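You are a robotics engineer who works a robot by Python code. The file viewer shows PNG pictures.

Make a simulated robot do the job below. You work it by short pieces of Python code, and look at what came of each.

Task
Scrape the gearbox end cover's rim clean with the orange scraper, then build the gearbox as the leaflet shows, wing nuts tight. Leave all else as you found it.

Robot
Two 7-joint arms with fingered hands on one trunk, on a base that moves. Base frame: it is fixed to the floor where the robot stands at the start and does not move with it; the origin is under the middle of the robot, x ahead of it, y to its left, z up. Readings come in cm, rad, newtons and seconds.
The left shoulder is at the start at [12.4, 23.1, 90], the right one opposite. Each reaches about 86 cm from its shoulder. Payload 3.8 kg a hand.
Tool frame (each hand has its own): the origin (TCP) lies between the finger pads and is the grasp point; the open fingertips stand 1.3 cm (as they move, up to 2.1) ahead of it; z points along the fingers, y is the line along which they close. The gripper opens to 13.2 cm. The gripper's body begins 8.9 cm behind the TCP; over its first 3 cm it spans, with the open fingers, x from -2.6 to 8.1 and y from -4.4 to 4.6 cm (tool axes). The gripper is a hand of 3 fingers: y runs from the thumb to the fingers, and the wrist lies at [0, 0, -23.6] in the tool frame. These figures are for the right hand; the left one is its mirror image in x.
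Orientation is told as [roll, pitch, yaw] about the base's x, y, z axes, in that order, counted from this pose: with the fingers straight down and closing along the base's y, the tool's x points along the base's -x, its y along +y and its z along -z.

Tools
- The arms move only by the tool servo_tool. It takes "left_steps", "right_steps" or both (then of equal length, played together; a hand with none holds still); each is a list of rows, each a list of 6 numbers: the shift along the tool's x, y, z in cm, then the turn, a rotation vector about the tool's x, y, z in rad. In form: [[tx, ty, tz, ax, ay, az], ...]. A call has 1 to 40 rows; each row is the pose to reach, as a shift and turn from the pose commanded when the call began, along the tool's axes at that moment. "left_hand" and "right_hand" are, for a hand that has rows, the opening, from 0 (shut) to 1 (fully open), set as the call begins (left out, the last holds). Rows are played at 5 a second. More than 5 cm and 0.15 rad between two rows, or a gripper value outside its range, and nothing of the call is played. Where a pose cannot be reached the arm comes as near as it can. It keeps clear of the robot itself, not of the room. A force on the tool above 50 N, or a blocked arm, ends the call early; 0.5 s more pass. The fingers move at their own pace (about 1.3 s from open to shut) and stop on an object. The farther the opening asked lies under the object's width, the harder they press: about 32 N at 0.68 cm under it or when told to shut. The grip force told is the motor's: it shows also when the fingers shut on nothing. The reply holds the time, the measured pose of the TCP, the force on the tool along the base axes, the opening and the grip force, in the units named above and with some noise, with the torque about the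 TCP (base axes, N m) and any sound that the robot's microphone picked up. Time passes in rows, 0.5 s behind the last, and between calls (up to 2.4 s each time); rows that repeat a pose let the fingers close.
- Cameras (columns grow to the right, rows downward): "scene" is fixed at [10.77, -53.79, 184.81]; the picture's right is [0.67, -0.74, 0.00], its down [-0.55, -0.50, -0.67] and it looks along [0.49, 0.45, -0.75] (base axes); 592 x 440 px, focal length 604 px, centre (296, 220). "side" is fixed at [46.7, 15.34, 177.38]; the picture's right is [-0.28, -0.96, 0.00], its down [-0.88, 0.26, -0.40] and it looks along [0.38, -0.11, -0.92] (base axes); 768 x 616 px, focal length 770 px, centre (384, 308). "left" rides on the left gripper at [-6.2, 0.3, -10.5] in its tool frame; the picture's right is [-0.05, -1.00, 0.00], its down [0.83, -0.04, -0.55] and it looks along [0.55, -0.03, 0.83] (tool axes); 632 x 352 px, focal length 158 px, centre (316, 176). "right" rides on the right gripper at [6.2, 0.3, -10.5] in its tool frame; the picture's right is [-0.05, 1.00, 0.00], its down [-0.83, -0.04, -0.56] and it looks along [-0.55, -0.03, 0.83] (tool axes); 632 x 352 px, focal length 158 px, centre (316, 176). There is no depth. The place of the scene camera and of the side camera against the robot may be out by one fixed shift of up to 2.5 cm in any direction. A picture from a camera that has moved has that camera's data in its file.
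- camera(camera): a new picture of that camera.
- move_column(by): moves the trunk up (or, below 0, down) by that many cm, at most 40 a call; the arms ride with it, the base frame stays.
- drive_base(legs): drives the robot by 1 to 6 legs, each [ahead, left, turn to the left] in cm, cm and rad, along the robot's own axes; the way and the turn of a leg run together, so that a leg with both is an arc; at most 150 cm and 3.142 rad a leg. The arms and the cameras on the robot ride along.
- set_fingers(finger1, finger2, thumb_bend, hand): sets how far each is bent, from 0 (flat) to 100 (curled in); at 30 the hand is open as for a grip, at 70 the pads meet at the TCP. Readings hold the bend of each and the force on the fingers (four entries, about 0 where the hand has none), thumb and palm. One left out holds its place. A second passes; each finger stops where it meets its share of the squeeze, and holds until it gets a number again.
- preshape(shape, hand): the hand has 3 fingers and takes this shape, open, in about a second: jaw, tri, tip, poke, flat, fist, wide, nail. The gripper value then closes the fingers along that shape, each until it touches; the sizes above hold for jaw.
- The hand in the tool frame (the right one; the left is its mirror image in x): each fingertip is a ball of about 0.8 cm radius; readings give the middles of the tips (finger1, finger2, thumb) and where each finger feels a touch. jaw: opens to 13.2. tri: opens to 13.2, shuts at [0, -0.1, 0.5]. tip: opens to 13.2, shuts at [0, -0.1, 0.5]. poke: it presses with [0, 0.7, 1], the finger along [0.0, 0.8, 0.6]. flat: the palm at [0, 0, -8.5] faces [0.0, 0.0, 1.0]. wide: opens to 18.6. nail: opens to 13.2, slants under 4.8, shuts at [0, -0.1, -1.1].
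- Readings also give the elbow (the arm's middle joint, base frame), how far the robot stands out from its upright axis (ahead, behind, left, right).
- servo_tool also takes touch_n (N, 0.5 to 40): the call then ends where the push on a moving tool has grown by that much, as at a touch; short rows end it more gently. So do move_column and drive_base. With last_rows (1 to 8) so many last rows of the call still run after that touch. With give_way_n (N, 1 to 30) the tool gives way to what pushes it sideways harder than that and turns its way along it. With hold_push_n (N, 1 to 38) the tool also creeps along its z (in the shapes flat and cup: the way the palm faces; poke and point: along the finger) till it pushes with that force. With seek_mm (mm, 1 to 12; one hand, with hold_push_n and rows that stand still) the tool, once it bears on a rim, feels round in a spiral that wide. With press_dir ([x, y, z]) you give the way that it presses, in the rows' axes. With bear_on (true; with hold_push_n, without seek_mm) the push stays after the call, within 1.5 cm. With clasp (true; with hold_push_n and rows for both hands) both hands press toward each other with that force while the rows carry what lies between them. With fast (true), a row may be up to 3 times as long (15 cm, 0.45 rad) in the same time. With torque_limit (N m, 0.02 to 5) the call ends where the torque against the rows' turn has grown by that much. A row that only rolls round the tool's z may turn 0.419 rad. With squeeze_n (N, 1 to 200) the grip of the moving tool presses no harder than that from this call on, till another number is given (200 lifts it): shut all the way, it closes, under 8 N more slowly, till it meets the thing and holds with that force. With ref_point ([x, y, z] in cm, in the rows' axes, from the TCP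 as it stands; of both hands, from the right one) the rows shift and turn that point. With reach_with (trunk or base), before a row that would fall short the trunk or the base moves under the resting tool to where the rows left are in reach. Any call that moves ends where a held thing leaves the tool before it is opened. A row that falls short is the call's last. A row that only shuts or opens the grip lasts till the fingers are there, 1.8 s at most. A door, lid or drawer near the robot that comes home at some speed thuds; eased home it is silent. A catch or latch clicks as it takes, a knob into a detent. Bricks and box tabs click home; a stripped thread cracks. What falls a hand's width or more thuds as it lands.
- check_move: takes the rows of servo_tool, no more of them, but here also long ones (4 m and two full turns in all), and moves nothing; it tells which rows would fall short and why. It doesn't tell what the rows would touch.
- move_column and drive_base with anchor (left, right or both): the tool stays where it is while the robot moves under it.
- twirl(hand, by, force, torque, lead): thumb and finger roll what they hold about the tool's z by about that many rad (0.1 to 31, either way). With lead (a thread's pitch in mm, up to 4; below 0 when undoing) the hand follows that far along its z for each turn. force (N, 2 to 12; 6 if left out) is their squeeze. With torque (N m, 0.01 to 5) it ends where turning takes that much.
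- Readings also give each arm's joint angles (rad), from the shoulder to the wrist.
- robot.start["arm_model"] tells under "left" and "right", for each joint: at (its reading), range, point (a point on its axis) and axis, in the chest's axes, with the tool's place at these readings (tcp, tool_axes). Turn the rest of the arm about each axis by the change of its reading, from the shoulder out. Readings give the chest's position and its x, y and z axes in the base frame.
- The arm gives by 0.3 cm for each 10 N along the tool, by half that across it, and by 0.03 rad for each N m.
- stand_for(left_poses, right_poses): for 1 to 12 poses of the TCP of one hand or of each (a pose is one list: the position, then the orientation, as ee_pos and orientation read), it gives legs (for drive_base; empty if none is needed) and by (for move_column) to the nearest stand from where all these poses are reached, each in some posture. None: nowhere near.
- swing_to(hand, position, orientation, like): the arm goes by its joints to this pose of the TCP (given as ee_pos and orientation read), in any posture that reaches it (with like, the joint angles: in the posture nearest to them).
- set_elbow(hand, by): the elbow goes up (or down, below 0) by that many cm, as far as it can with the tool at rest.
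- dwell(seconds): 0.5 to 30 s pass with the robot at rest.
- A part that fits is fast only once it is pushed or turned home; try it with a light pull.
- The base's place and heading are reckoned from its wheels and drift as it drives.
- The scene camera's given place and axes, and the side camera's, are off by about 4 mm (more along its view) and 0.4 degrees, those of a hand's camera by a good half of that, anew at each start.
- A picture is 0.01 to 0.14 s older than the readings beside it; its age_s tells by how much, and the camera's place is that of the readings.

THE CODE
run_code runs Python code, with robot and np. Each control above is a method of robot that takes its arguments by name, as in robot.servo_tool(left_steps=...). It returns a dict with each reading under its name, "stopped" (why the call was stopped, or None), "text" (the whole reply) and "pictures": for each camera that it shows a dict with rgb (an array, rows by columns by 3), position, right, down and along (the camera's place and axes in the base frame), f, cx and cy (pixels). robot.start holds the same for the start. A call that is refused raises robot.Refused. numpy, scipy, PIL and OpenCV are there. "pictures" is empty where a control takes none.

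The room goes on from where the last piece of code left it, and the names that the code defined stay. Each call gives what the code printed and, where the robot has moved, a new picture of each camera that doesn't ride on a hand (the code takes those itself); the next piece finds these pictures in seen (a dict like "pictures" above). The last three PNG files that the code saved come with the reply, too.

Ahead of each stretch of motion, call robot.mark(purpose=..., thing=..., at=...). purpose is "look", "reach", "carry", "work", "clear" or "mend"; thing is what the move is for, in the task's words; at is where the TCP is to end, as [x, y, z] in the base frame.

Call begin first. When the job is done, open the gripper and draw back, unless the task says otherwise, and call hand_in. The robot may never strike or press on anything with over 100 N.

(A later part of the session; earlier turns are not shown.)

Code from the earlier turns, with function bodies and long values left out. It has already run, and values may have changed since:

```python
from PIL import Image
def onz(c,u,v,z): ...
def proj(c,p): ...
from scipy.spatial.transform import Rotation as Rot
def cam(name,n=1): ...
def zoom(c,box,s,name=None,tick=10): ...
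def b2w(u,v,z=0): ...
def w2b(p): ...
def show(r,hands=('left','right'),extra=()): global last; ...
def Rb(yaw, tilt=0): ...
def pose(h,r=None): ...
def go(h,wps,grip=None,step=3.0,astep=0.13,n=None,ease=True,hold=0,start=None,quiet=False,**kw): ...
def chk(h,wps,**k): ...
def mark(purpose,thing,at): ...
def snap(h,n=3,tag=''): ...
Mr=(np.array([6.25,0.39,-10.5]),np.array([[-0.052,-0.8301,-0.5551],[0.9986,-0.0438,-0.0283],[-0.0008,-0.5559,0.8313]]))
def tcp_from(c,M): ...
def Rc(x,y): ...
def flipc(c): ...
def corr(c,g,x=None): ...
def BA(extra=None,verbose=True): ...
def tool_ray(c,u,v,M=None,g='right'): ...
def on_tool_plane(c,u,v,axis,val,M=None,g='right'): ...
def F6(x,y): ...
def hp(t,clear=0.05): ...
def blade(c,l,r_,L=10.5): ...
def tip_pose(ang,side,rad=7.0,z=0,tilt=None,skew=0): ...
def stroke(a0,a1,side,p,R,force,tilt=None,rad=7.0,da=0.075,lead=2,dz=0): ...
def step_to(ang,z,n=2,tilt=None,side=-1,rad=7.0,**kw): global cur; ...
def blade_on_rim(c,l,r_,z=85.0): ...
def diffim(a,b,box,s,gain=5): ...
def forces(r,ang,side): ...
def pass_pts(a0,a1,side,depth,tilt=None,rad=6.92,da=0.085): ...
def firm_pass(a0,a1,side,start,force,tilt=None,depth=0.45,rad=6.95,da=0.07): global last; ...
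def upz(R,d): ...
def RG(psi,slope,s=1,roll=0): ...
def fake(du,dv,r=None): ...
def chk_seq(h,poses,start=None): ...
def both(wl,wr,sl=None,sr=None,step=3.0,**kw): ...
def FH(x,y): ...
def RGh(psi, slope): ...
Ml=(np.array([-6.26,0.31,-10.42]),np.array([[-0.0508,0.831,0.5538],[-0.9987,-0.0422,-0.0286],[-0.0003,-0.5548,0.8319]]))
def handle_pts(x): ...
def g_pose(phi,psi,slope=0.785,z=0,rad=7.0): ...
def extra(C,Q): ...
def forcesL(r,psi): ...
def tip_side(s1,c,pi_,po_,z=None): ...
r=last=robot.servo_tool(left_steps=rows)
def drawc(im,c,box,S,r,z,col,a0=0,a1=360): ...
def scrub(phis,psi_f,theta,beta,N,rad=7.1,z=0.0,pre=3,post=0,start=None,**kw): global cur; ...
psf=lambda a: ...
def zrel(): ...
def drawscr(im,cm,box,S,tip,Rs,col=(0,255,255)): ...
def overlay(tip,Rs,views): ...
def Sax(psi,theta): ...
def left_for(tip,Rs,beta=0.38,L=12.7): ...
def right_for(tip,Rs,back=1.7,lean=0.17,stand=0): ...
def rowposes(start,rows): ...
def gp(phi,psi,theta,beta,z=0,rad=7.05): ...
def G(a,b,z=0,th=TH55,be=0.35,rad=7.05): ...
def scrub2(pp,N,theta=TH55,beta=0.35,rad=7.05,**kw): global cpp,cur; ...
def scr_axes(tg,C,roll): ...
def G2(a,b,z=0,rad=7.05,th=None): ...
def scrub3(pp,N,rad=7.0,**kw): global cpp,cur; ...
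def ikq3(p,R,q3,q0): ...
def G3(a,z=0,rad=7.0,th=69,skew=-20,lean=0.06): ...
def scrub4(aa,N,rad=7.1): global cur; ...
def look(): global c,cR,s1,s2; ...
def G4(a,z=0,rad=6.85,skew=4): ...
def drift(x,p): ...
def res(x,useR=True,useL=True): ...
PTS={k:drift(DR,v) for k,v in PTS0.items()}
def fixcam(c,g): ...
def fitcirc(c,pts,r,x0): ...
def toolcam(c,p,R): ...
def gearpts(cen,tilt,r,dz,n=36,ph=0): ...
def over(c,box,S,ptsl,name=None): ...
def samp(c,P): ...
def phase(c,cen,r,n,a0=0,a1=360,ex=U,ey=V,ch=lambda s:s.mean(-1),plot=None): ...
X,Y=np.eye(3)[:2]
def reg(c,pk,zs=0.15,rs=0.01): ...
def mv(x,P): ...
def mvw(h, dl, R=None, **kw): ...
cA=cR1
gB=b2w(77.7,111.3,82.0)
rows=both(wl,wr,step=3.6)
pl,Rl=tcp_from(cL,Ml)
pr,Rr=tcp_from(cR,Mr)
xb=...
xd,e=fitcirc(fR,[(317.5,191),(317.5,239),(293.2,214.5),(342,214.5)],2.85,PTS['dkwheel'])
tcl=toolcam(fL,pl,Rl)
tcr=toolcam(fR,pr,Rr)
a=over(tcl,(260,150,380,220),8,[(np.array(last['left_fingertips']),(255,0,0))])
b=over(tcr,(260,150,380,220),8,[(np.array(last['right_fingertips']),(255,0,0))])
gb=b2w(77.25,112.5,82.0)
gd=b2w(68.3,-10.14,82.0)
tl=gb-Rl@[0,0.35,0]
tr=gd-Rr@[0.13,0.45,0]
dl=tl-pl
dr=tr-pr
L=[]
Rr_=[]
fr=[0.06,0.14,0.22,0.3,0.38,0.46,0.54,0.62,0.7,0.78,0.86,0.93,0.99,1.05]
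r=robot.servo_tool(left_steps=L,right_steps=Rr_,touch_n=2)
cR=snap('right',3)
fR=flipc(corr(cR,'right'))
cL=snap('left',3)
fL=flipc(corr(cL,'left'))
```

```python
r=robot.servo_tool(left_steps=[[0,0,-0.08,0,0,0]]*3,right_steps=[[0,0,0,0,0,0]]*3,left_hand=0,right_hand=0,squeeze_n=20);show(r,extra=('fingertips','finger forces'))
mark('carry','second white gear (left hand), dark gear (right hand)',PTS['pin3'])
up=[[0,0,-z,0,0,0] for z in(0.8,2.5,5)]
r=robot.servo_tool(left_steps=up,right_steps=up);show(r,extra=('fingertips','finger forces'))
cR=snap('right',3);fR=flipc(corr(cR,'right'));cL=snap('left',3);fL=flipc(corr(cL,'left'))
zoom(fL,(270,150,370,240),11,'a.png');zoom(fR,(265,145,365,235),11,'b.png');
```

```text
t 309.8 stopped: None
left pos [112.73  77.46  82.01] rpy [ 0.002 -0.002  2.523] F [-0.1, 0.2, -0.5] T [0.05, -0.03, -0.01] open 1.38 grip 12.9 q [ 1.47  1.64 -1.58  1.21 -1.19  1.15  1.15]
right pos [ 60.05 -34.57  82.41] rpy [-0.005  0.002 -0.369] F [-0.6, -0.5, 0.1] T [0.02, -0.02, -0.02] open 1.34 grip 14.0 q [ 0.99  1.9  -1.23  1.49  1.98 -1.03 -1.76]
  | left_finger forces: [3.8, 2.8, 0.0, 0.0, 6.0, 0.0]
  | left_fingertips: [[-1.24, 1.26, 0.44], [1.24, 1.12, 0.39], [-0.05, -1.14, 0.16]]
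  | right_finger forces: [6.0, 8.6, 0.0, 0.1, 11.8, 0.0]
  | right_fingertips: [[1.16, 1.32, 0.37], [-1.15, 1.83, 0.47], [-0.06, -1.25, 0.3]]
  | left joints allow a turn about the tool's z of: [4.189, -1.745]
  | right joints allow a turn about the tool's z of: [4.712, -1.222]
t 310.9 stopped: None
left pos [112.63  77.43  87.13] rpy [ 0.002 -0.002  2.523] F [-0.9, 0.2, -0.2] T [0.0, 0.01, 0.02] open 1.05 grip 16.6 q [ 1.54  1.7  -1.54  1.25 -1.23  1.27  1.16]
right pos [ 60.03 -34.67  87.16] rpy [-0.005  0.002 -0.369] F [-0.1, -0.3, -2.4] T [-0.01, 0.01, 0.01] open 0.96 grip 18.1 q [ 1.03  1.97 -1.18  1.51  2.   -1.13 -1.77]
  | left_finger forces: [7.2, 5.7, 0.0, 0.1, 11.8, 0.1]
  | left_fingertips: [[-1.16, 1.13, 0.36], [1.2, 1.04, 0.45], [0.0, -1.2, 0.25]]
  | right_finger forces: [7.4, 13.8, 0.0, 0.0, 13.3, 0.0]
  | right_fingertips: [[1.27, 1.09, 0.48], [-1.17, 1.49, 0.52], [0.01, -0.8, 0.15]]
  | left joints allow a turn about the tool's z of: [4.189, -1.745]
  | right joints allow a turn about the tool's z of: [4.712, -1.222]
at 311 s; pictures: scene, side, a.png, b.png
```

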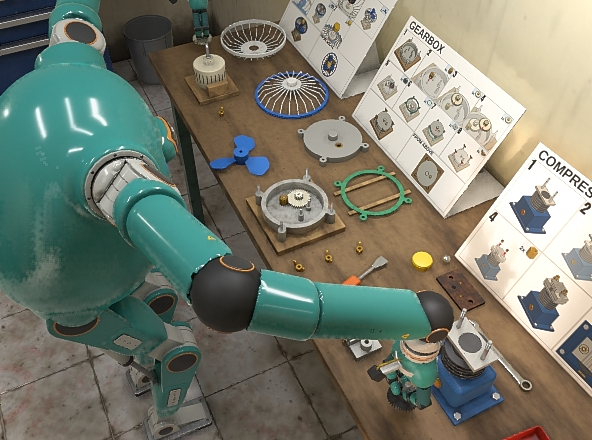

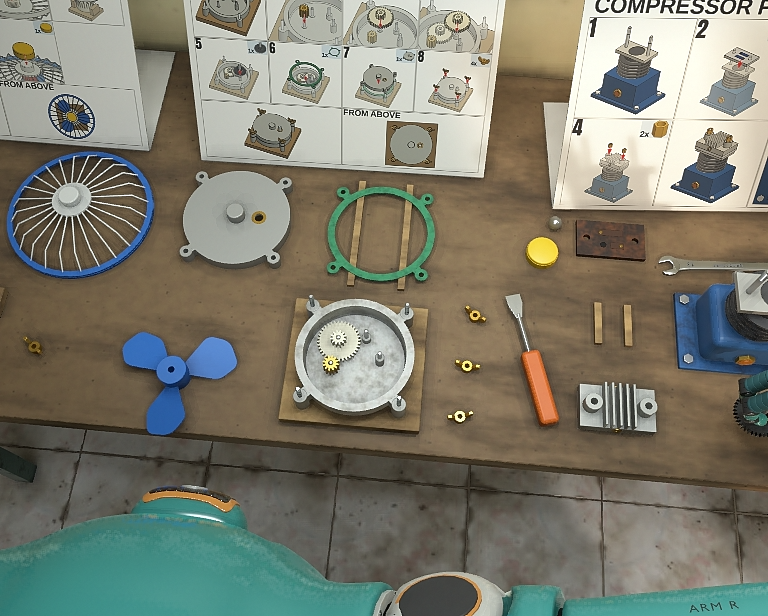

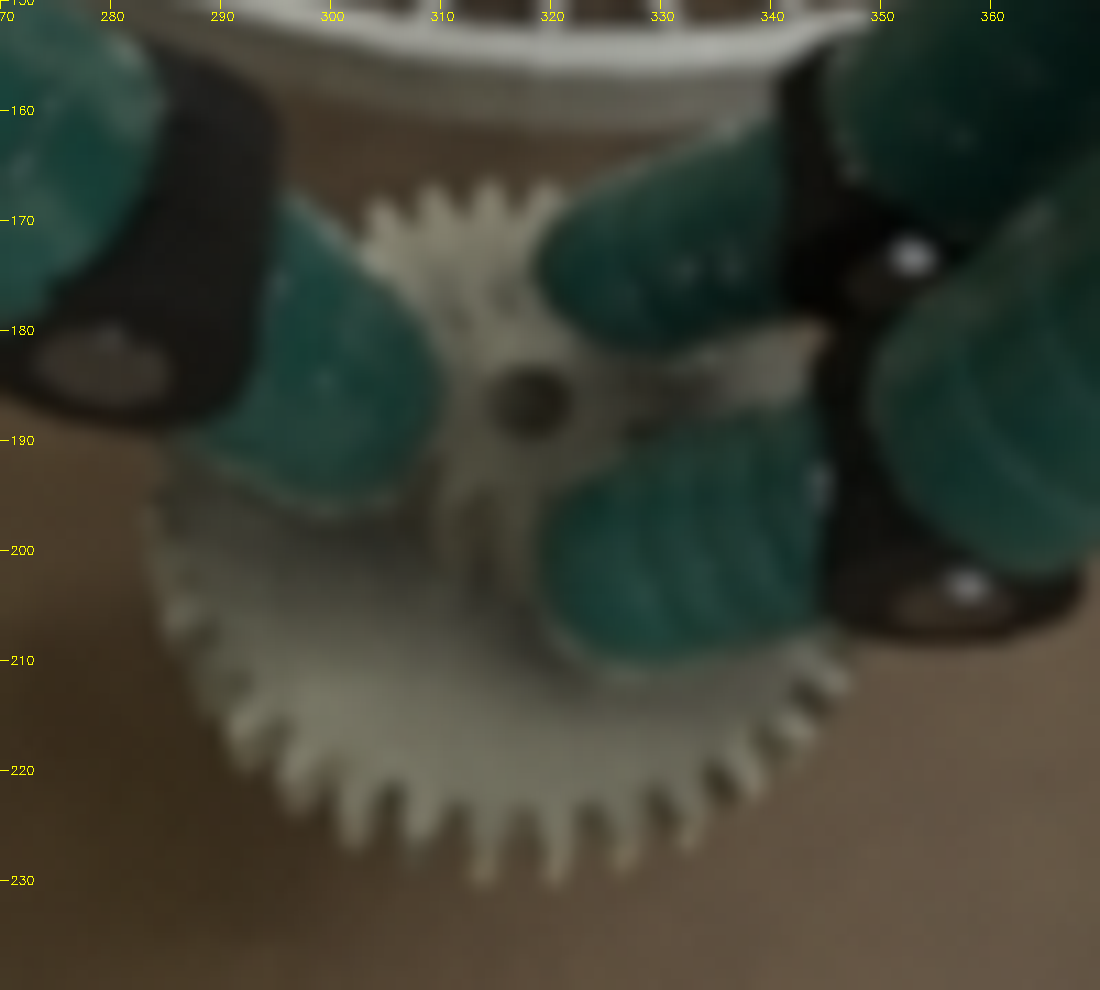

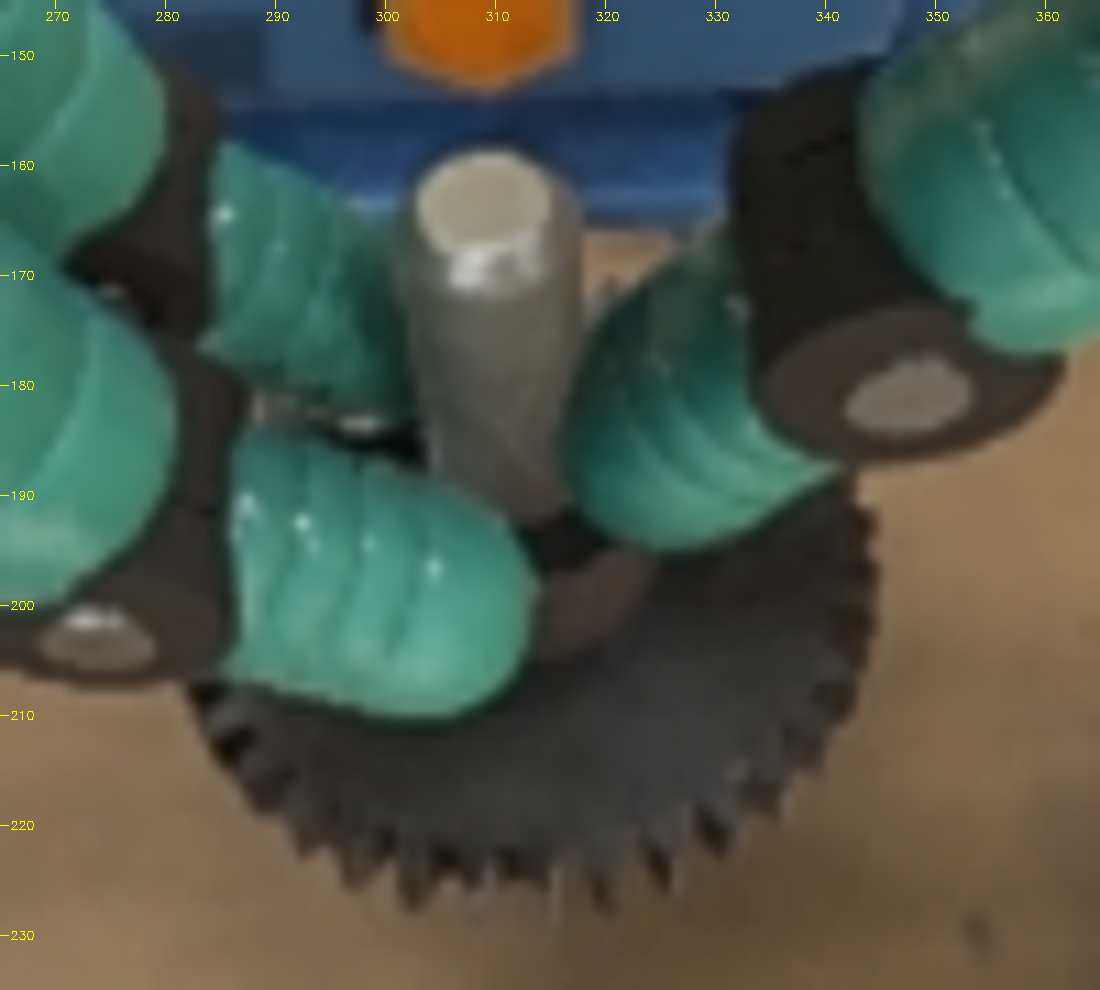

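```python
pl,Rl=tcp_from(cL,Ml);tcl=toolcam(fL,pl,Rl)
cenB=onz(tcl,318.2,186.6,0.15);print(cenB)
for a0,a1 in((150,215),(-25,10)):
    for r_ in(2.62,2.7): print('gear tool',a0,phase(tcl,cenB+[0,0,1.15],r_,36,a0,a1,X,Y))
over(tcl,(270,150,370,240),11,[(gearpts(cenB,(0,0),2.85,1.15,36),(255,0,0)),(gearpts(cenB,(0,0),0.31,0,12),(0,255,0))],'a.png');
fA=flipc(corr(cA,'right'));pc=onz(fA,311,210.8,84.5)
for r_ in(0.8,0.87,0.94): print('small A',phase(fA,pc,r_,12))
cs=fixcam(cam('side',6),'side')
pc=onz(cs,338.6,337.3,84.5)
for r_ in(0.8,0.87,0.94): print('small A side',phase(cs,pc,r_,12))
zoom(cs,(310,310,390,385),12,'b.png');
d=w2b(PTS['pin3']-PTS['pin2']);print(np.degrees(np.arctan2(d[1],d[0])));d=w2b(PTS['pin4']-PTS['pin3']);print(np.degrees(np.arctan2(d[1],d[0])))
```

```text
[-0.09  0.17  0.15]
gear tool 150 (np.float64(3.608489193511355), np.float64(0.9281464434209606))
gear tool 150 (np.float64(3.5473738762343108), np.float64(0.9473481145440482))
gear tool -25 (np.float64(1.2635159272071816), np.float64(0.8170084657917871))
gear tool -25 (np.float64(1.2901820654829292), np.float64(0.8743548363231437))
small A (np.float64(17.256668077382052), np.float64(0.8952727890121838))
small A (np.float64(17.222044821277272), np.float64(0.8744120431383927))
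small A (np.float64(17.338017237177745), np.float64(0.8154122400838674))
small A side (np.float64(16.60659466940369), np.float64(0.7304790332249458))
small A side (np.float64(16.197598694872134), np.float64(0.7632720687287444))
small A side (np.float64(15.968822213212098), np.float64(0.7127543418309984))
-78.25969524471559
-146.7972408003548
at 311 s; pictures: a.png, b.png
```

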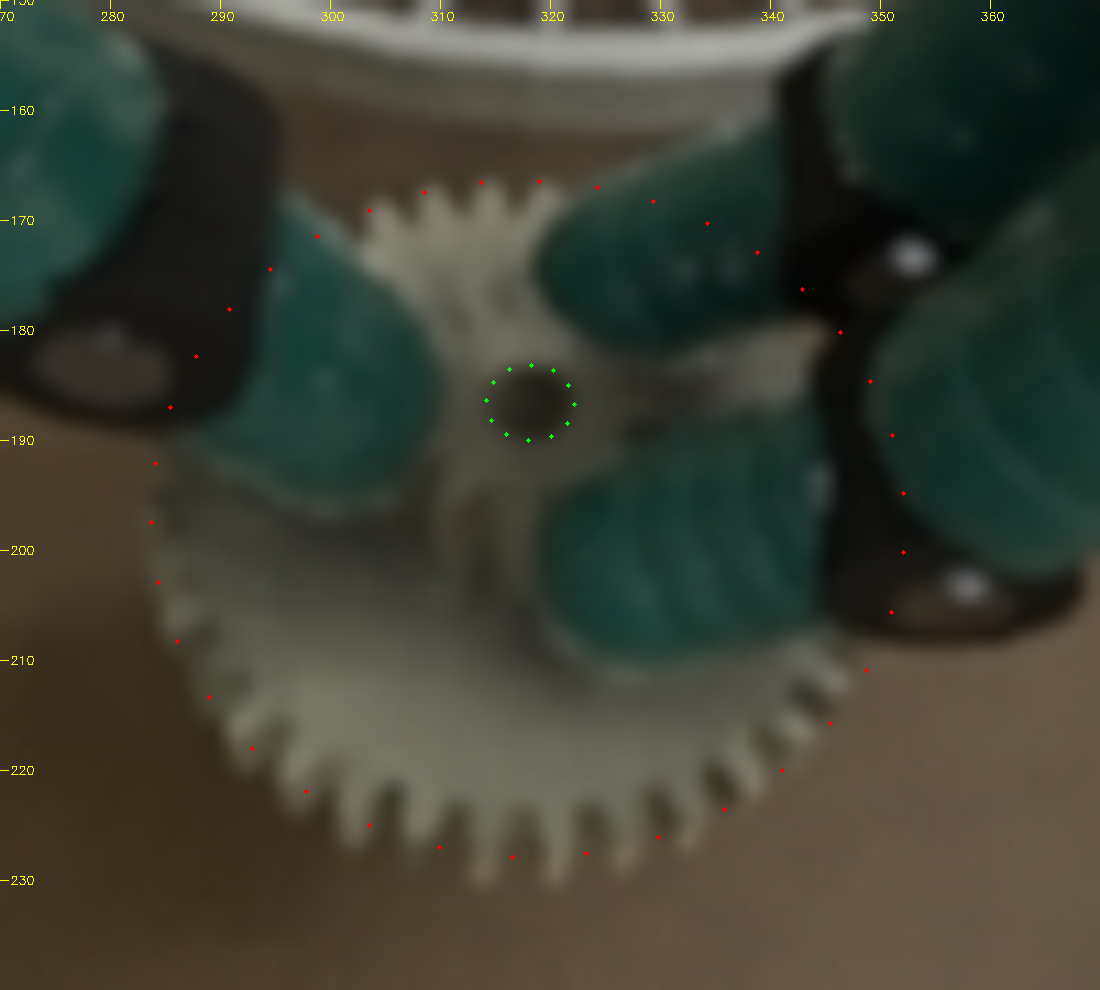

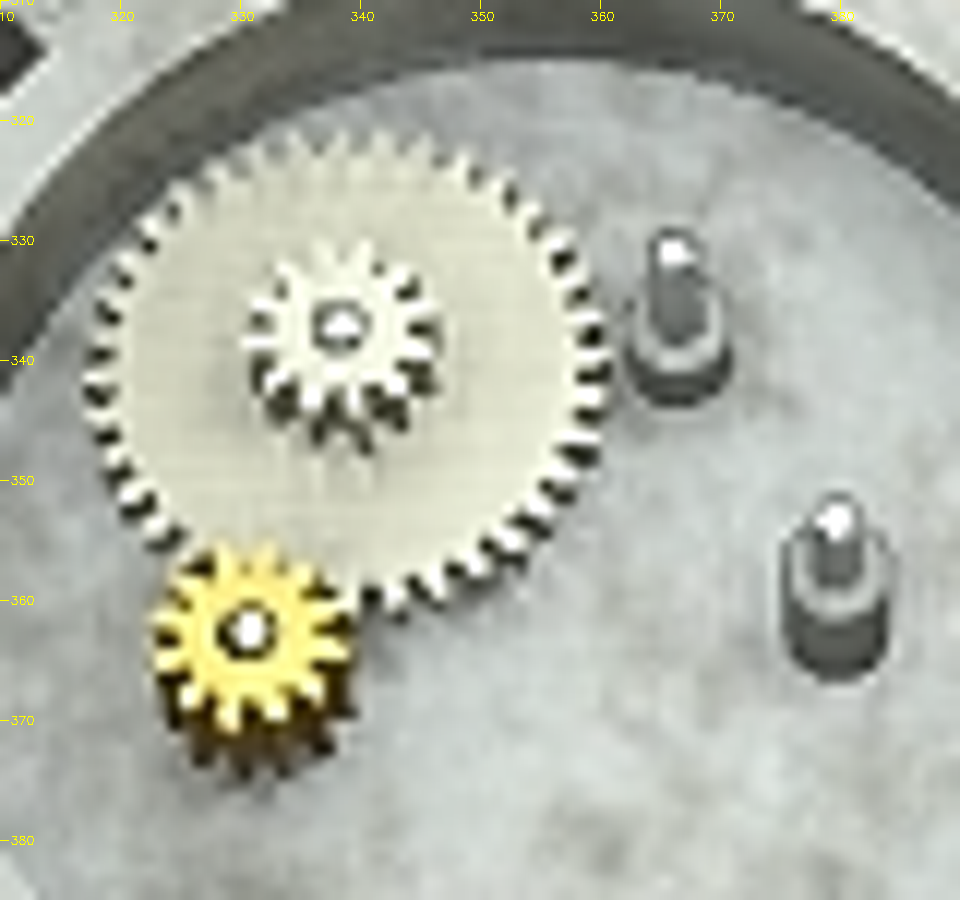

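```python
GB=np.array([-0.09,0.12,2.0]);R3=Rb(np.radians(167.3));t=PTS['pin3']-R3@GB
pl,Rl=pose('left');pr,Rr=pose('right')
wl=[(b2w(77,111.5,97),Rl),(b2w(76,101,101.5),Rl),(b2w(75.5,88,101),R3),(b2w(75,52,94),R3),(t+[0,0,4.5],R3),(t+[0,0,1.0],R3)]
wr=[(pr+b2w(-1,1,4),Rr),(b2w(67,4,93.5),Rb(0)),(b2w(68,12,93.5),Rb(0))]
rows=both(wl,wr,step=3.8);rows['left_steps']+=[rows['left_steps'][-1]];rows['right_steps']+=[rows['right_steps'][-1]]
print(len(rows['left_steps']),robot.check_move(**rows)['text'])
```

```text
27 every row is in reach
left fingertips at the last pose, as now bent (base frame): [[82.9, 8.9, 88.0], [85.0, 7.7, 88.0], [85.2, 10.2, 88.1]]
right fingertips at the last pose, as now bent (base frame): [[67.1, -11.8, 93.3], [69.4, -12.3, 93.2], [67.5, -13.9, 93.5]]
at 311 s; pictures: scene, side
```

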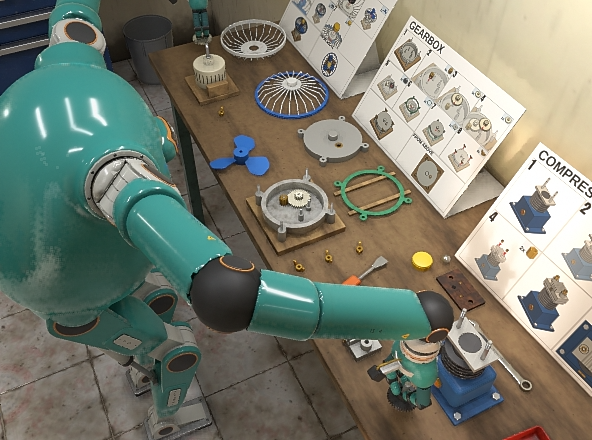

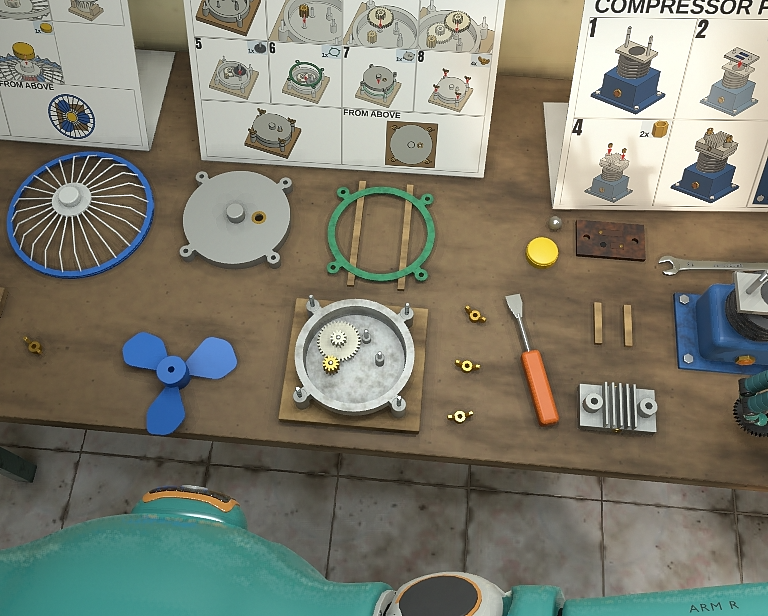

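```python
r=robot.servo_tool(**rows,squeeze_n=24);show(r,extra=('fingertips','finger forces'))
cL=snap('left',4);fL=flipc(corr(cL,'left'));pl,Rl=tcp_from(cL,Ml);cR=snap('right',3);fR=flipc(corr(cR,'right'))
print('err',w2b(pl+Rl@GB-PTS['pin3']),np.degrees(Rot.from_matrix(Rl@R3.T).as_rotvec()))
over(fL,(230,110,410,280),6,[(np.array([PTS[k] for k in('pin1','pin2','pin3','pin4','sh4','studFL','studNL','studNR','studFR','lugFL','lugFR')]),(255,0,0))],'a.png');
zoom(fR,(265,145,365,235),8,'b.png');
```

```text
t 316.6 stopped: None
left pos [84.53  9.19 88.51] rpy [-0.006 -0.001  2.556] F [-0.2, -0.2, -0.1] T [-0.02, 0.02, 0.0] open 0.97 grip 24.6 q [ 2.02  0.28 -1.45  1.35 -1.46  1.43  2.83]
right pos [ 67.86 -13.05  93.57] rpy [ 0.001 -0.003 -0.367] F [0.2, 0.5, -1.3] T [0.01, -0.01, 0.0] open 0.67 grip 24.1 q [ 1.11  1.97 -0.82  2.18  1.84 -1.33 -0.96]
  | left_finger forces: [13.0, 12.8, 0.1, 0.0, 20.7, 0.0]
  | left_fingertips: [[-1.19, 1.03, 0.42], [1.25, 0.89, 0.42], [0.02, -1.12, 0.23]]
  | right_finger forces: [13.6, 17.9, 0.0, 0.0, 22.3, 0.1]
  | right_fingertips: [[1.19, 1.12, 0.56], [-1.21, 1.46, 0.64], [-0.01, -0.49, 0.12]]
  | left joints allow a turn about the tool's z of: [5.76, -0.175]
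  | right joints allow a turn about the tool's z of: [3.84, -1.92]
err [0.58 0.16 1.02] [ 0.26 -0.15  0.36]
at 317 s; pictures: scene, side, a.png, b.png
```

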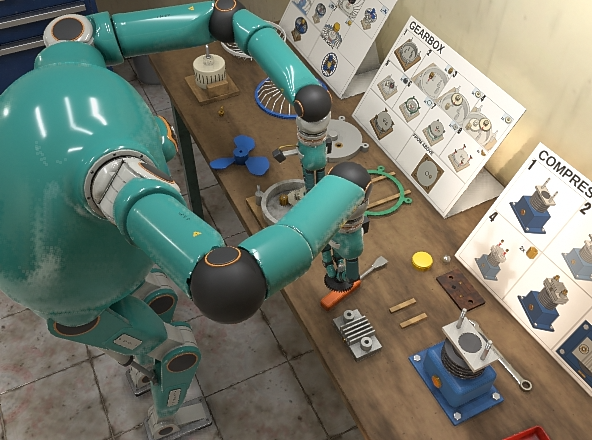

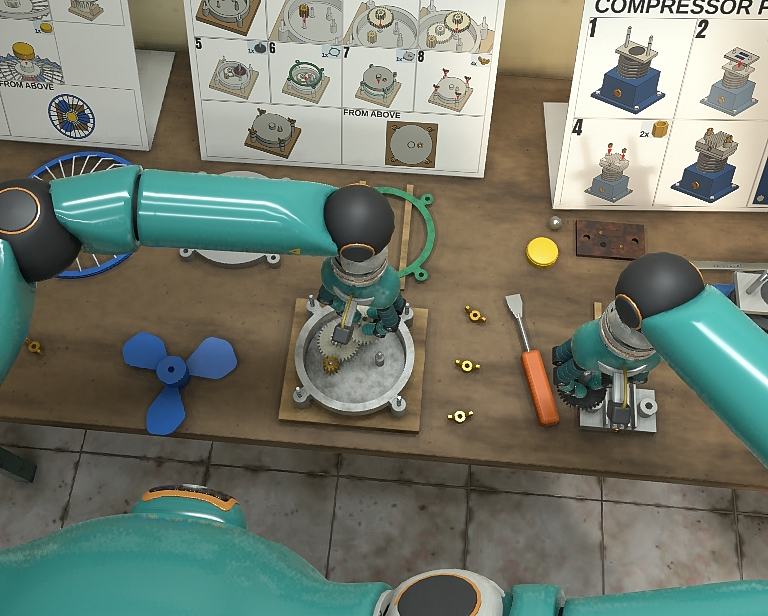

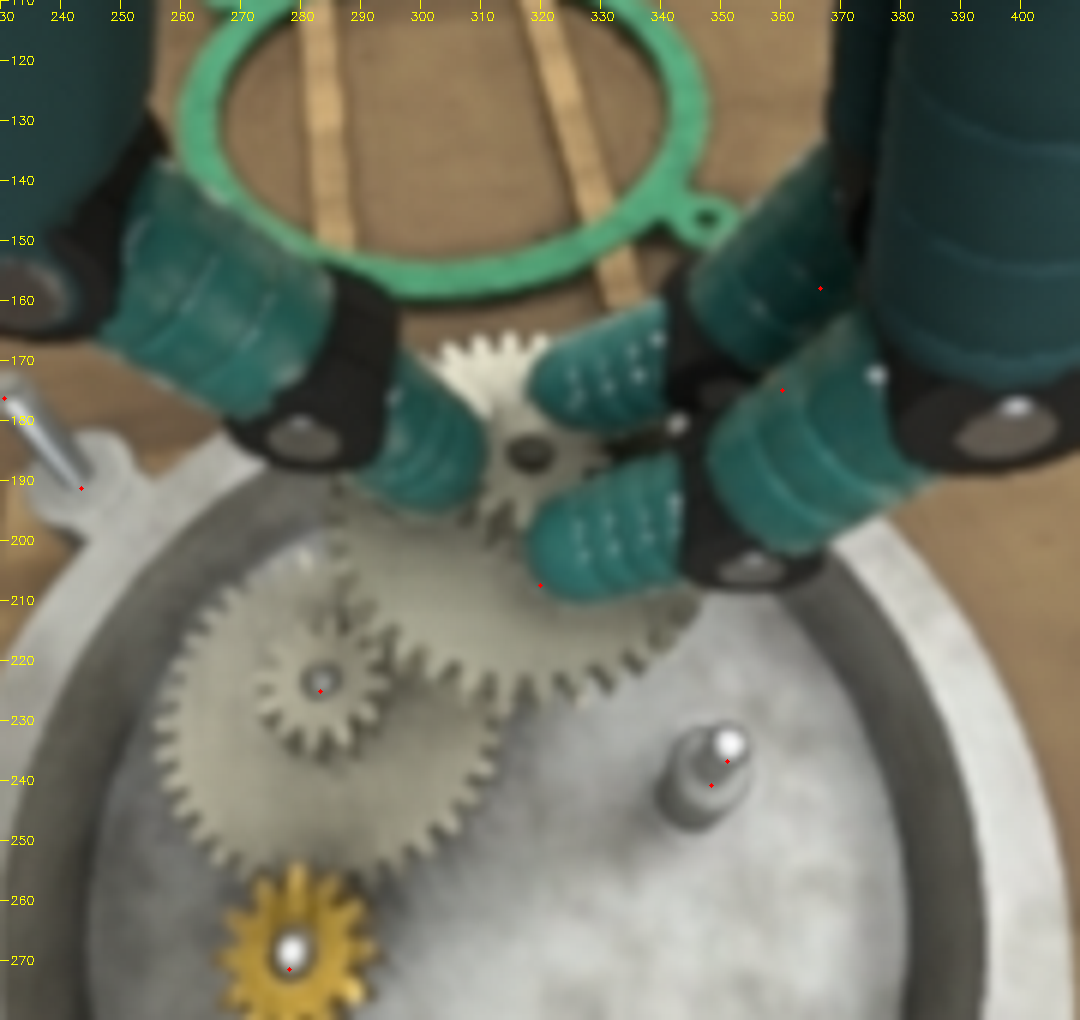

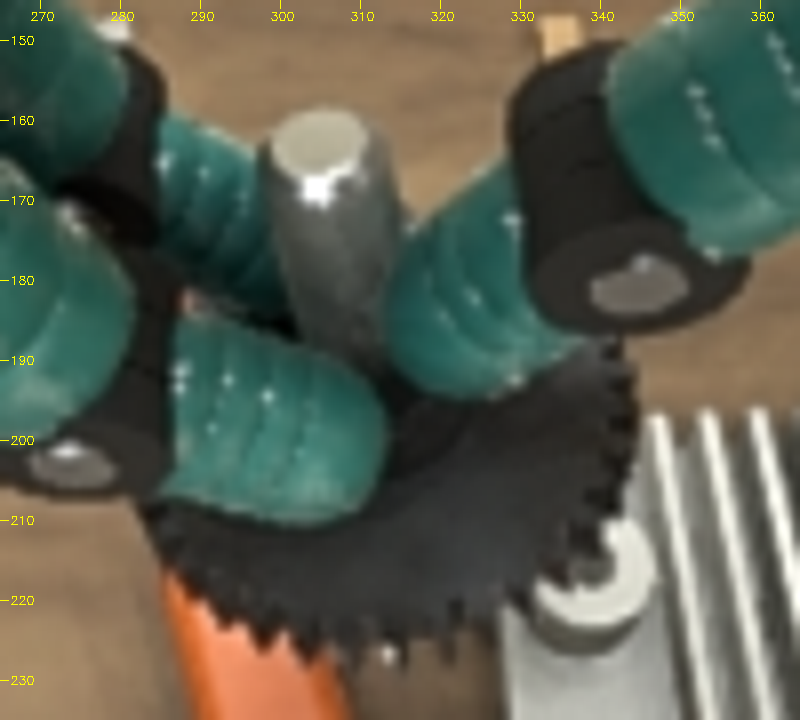

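```python
x=reg(fL,dict(pin1=(278.5,268.6),pin2=(283.6,223.3),pin4=(351.6,234),studFL=(231,174.3),lugFL=(243,190.3)))
tcl=toolcam(fL,pl,Rl);cenB=onz(tcl,318.2,185.7,0.15);print(cenB)
GB=cenB+[0,-0.03,1.85];e=pl+Rl@GB-mv(x,PTS['pin3']);print('err',w2b(e))
ex=-e*[1,1,0]
mark('work','second white gear',pl+ex-[0,0,3])
r=mvw('left',[ex*0.6-[0,0,0.1],ex-[0,0,0.3]]+[ex-[0,0,z] for z in np.arange(0.55,3.4,0.33)],touch_n=3)
cL=snap('left',4);fL=flipc(corr(cL,'left'));pl,Rl=tcp_from(cL,Ml)
zoom(fL,(230,130,390,290),7,'a.png');
```

```text
shift [ 0.18 -0.04  0.07  0.01] res [ 0.2  0.3 -0.  -0.2 -0.3  0.  -0.2  0.2  0.5 -0.5]
[-0.01  0.16  0.15]
err [0.47 0.16 0.94]
t 318.9 stopped: stopped in row 9 (left hand): the force on the tool changed by as much as was asked; the commanded pose now lies on the row's line, as far along as the tool got
left pos [83.94  9.28 86.57] rpy [-0.006  0.001  2.556] F [2.5, -0.3, -1.0] T [-0.01, -0.03, 0.0] open 0.97 grip 24.2 q [ 1.99  0.26 -1.48  1.36 -1.49  1.4   2.85]
  | left_finger forces: [12.4, 13.7, 0.0, 0.0, 21.8, 0.0]
  | left_fingertips: [[-1.19, 1.03, 0.42], [1.25, 0.89, 0.42], [0.02, -1.12, 0.23]]
  | left joints allow a turn about the tool's z of: [5.76, -0.175]
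  | stopped in row 9 (left hand): the force on the tool changed by as much as was asked; the commanded pose now lies on the row's line, as far along as the tool got
  bench [74.97 38.87 86.57]
at 319 s; pictures: scene, side, a.png
```

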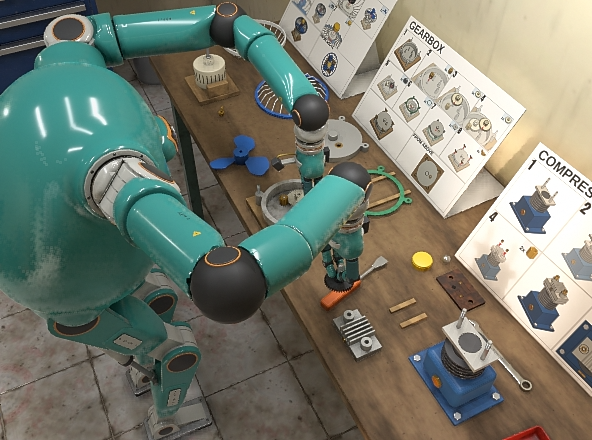

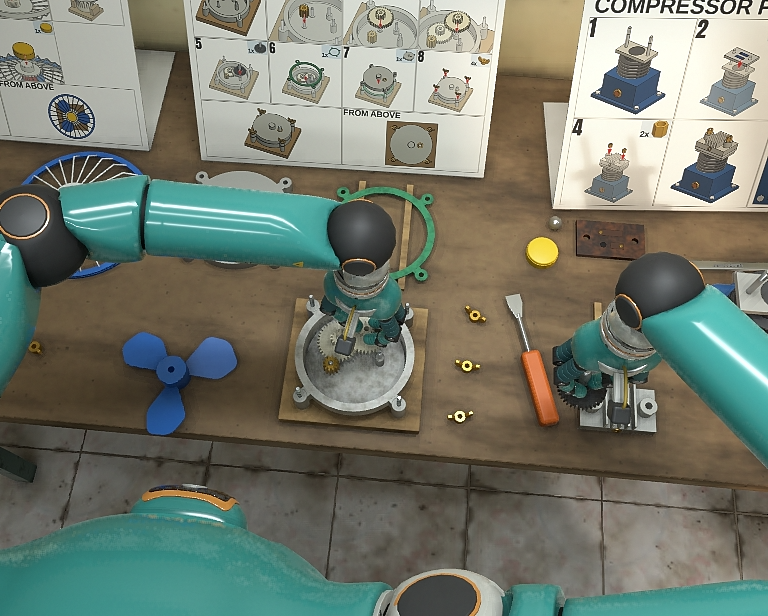

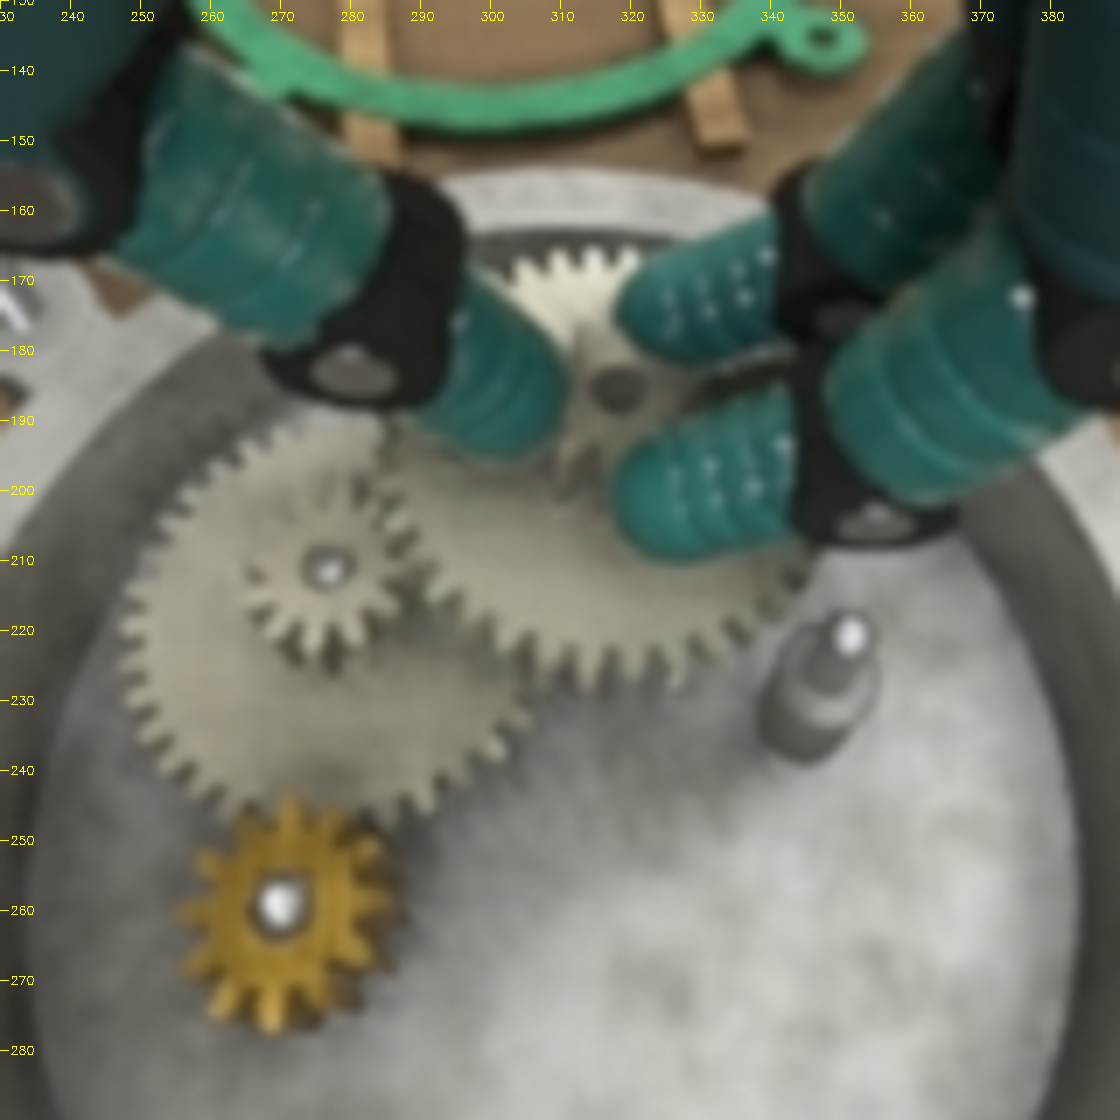

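```python
ex=np.array([0.08,-0.01,0])
r=mvw('left',[ex-[0,0,z] for z in np.arange(0.1,1.5,0.22)],touch_n=4)
cL=snap('left',4);fL=flipc(corr(cL,'left'));pl,Rl=tcp_from(cL,Ml)
zoom(fL,(230,130,390,290),7,'a.png');
```

```text
t 320.9 stopped: stopped in row 7 (left hand): the force on the tool changed by as much as was asked; the commanded pose now lies on the row's line, as far along as the tool got
left pos [84.06  9.19 85.55] rpy [-0.005 -0.001  2.556] F [-0.3, 0.0, 1.1] T [-0.01, 0.04, -0.01] open 0.98 grip 24.0 q [ 1.98  0.26 -1.49  1.35 -1.5   1.39  2.85]
  | left_finger forces: [14.3, 13.4, 0.0, 0.0, 21.9, 0.0]
  | left_fingertips: [[-1.19, 1.03, 0.42], [1.25, 0.89, 0.42], [0.02, -1.12, 0.23]]
  | left joints allow a turn about the tool's z of: [5.76, -0.175]
  | stopped in row 7 (left hand): the force on the tool changed by as much as was asked; the commanded pose now lies on the row's line, as far along as the tool got
  bench [75.12 38.83 85.55]
at 321 s; pictures: scene, side, a.png
```

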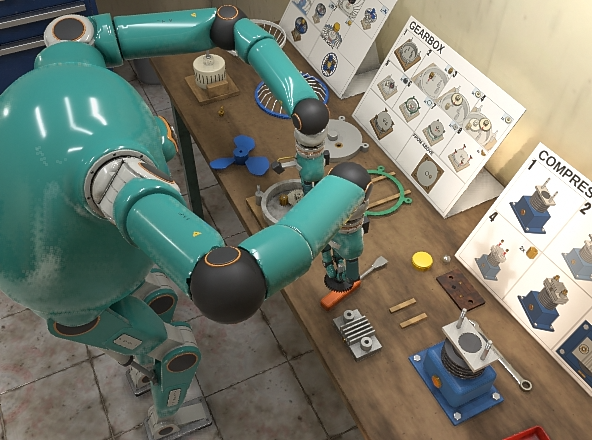

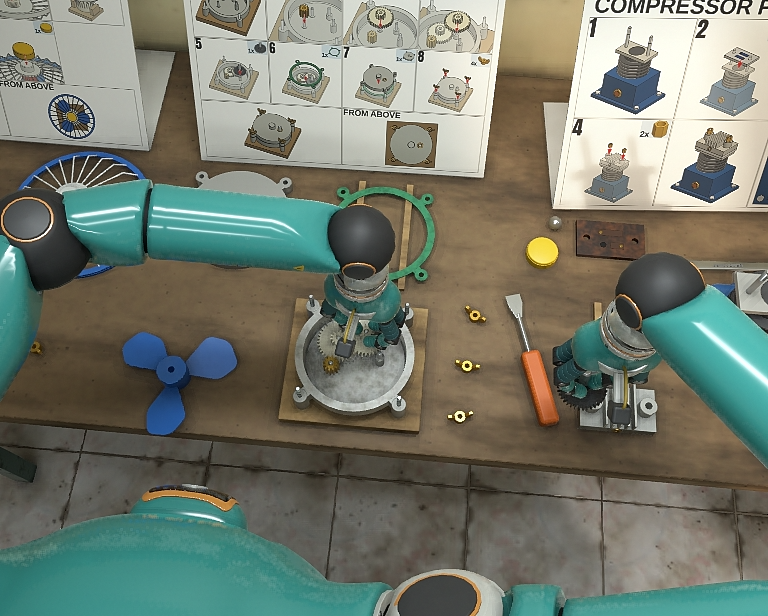

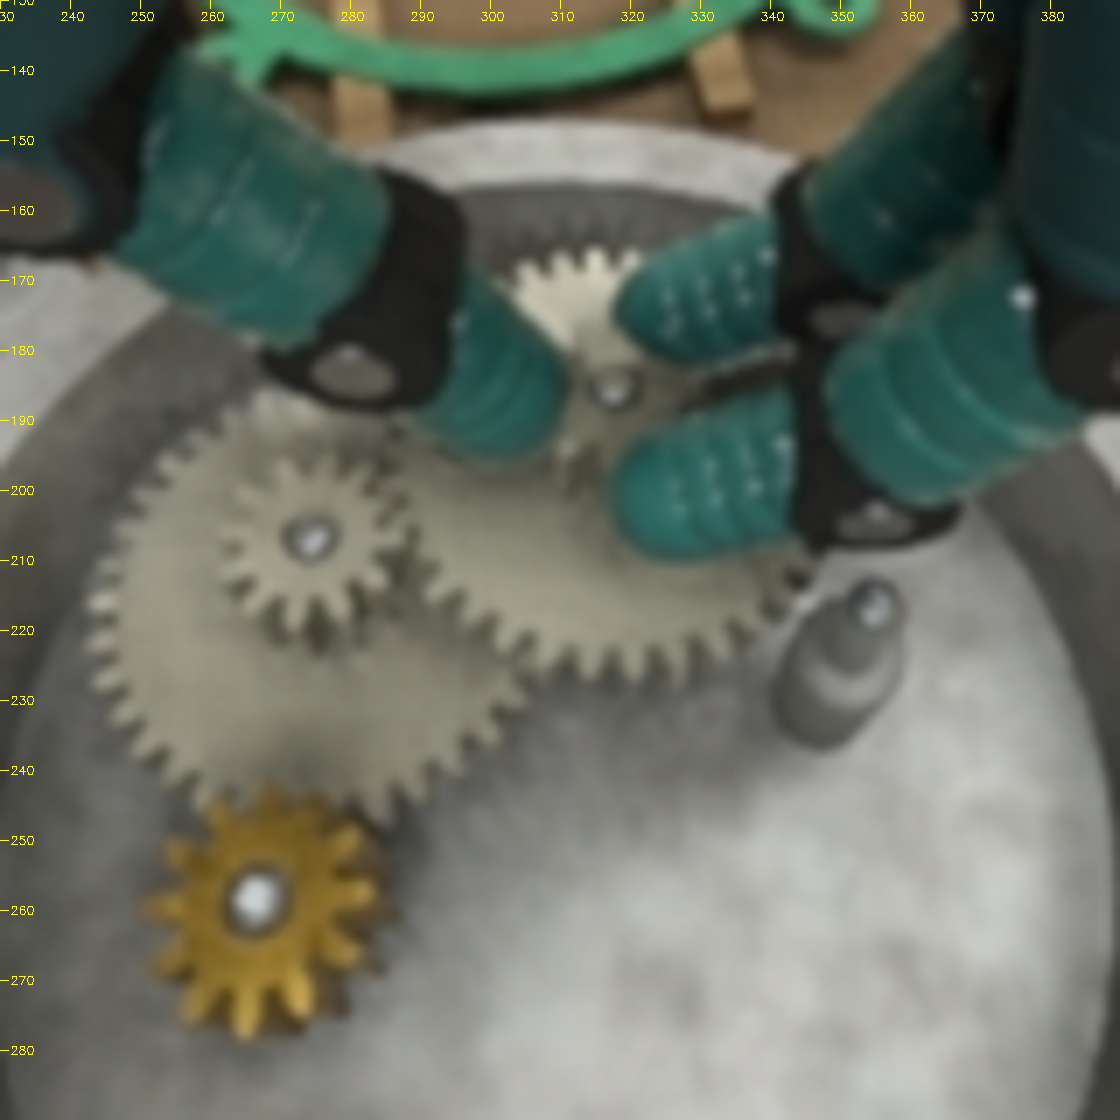

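```python
mark('clear','second white gear',pl+[0,0,6])
r=robot.servo_tool(left_steps=[[0,0,0,0,0,0]]*2+[[0,0,-0.5,0,0,0],[0,0,-2.5,0,0,0],[0,0,-6,0,0,0]],left_hand=0.19);show(r,('left',))
cB=snap('left',4);fB=flipc(corr(cB,'left'))
cs=fixcam(cam('side',4),'side');cc=fixcam(cam('scene',4),'scene')
KN=(PTS['cvNL']+PTS['cvNR']+PTS['cvFL']+PTS['cvFR'])/4;print(w2b(KN))
mark('reach','end cover',KN+[0,0,2])
pl,Rl=pose('left')
r=go('left',[(b2w(78,43,94),Rb(np.radians(150))),(b2w(90,56,94),Rb(np.radians(98))),(KN+[0,0,10.5],Rb(np.radians(90)))],step=3,grip=0.3)
cL=snap('left',4);fL=flipc(corr(cL,'left'))
cR=snap('right',4);fR=flipc(corr(cR,'right'));pr,Rr=tcp_from(cR,Mr)
cs=fixcam(cam('side',4),'side');cc=fixcam(cam('scene',4),'scene')
zoom(fB,(240,150,400,300),6,'a.png')
zoom(fR,(265,145,365,235),11,'b.png')
Image.fromarray(np.hstack([zoom(cs,(545,360,625,430),9),zoom(cc,(305,240,385,310),9)])).save('c.png')
```

```text
t 323.3 stopped: None
left pos [84.13  8.99 91.55] rpy [-0.005 -0.001  2.558] F [1.3, -0.4, -0.3] T [-0.01, 0.03, -0.03] open 2.32 grip 0.0 q [ 2.06  0.29 -1.42  1.36 -1.42  1.47  2.84]
  | left joints allow a turn about the tool's z of: [5.76, -0.175]
[92.77 58.82 81.68]
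t 326.4 stopped: None
left pos [107.77  21.84  92.04] rpy [-0.001  0.004  1.199] F [0.2, 0.1, -0.1] T [0.0, 0.02, 0.0] open 3.78 grip 0.0 q [ 1.92  0.62 -1.36  1.06 -1.48  1.54  0.84]
  | left_bend: [58.0, 58.0, 58.0]
  | left_finger forces: [0.1, 0.0, 0.0, 0.0, 0.1, 0.1]
  | left_fingertips: [[-1.25, 2.84, 0.62], [1.22, 2.67, 0.59], [0.08, -2.9, 0.46]]
  | left joints allow a turn about the tool's z of: [3.84, -2.094]
  bench [92.69 59.17 92.04] rows 13
at 326 s; pictures: scene, side, a.png, b.png, c.png
```

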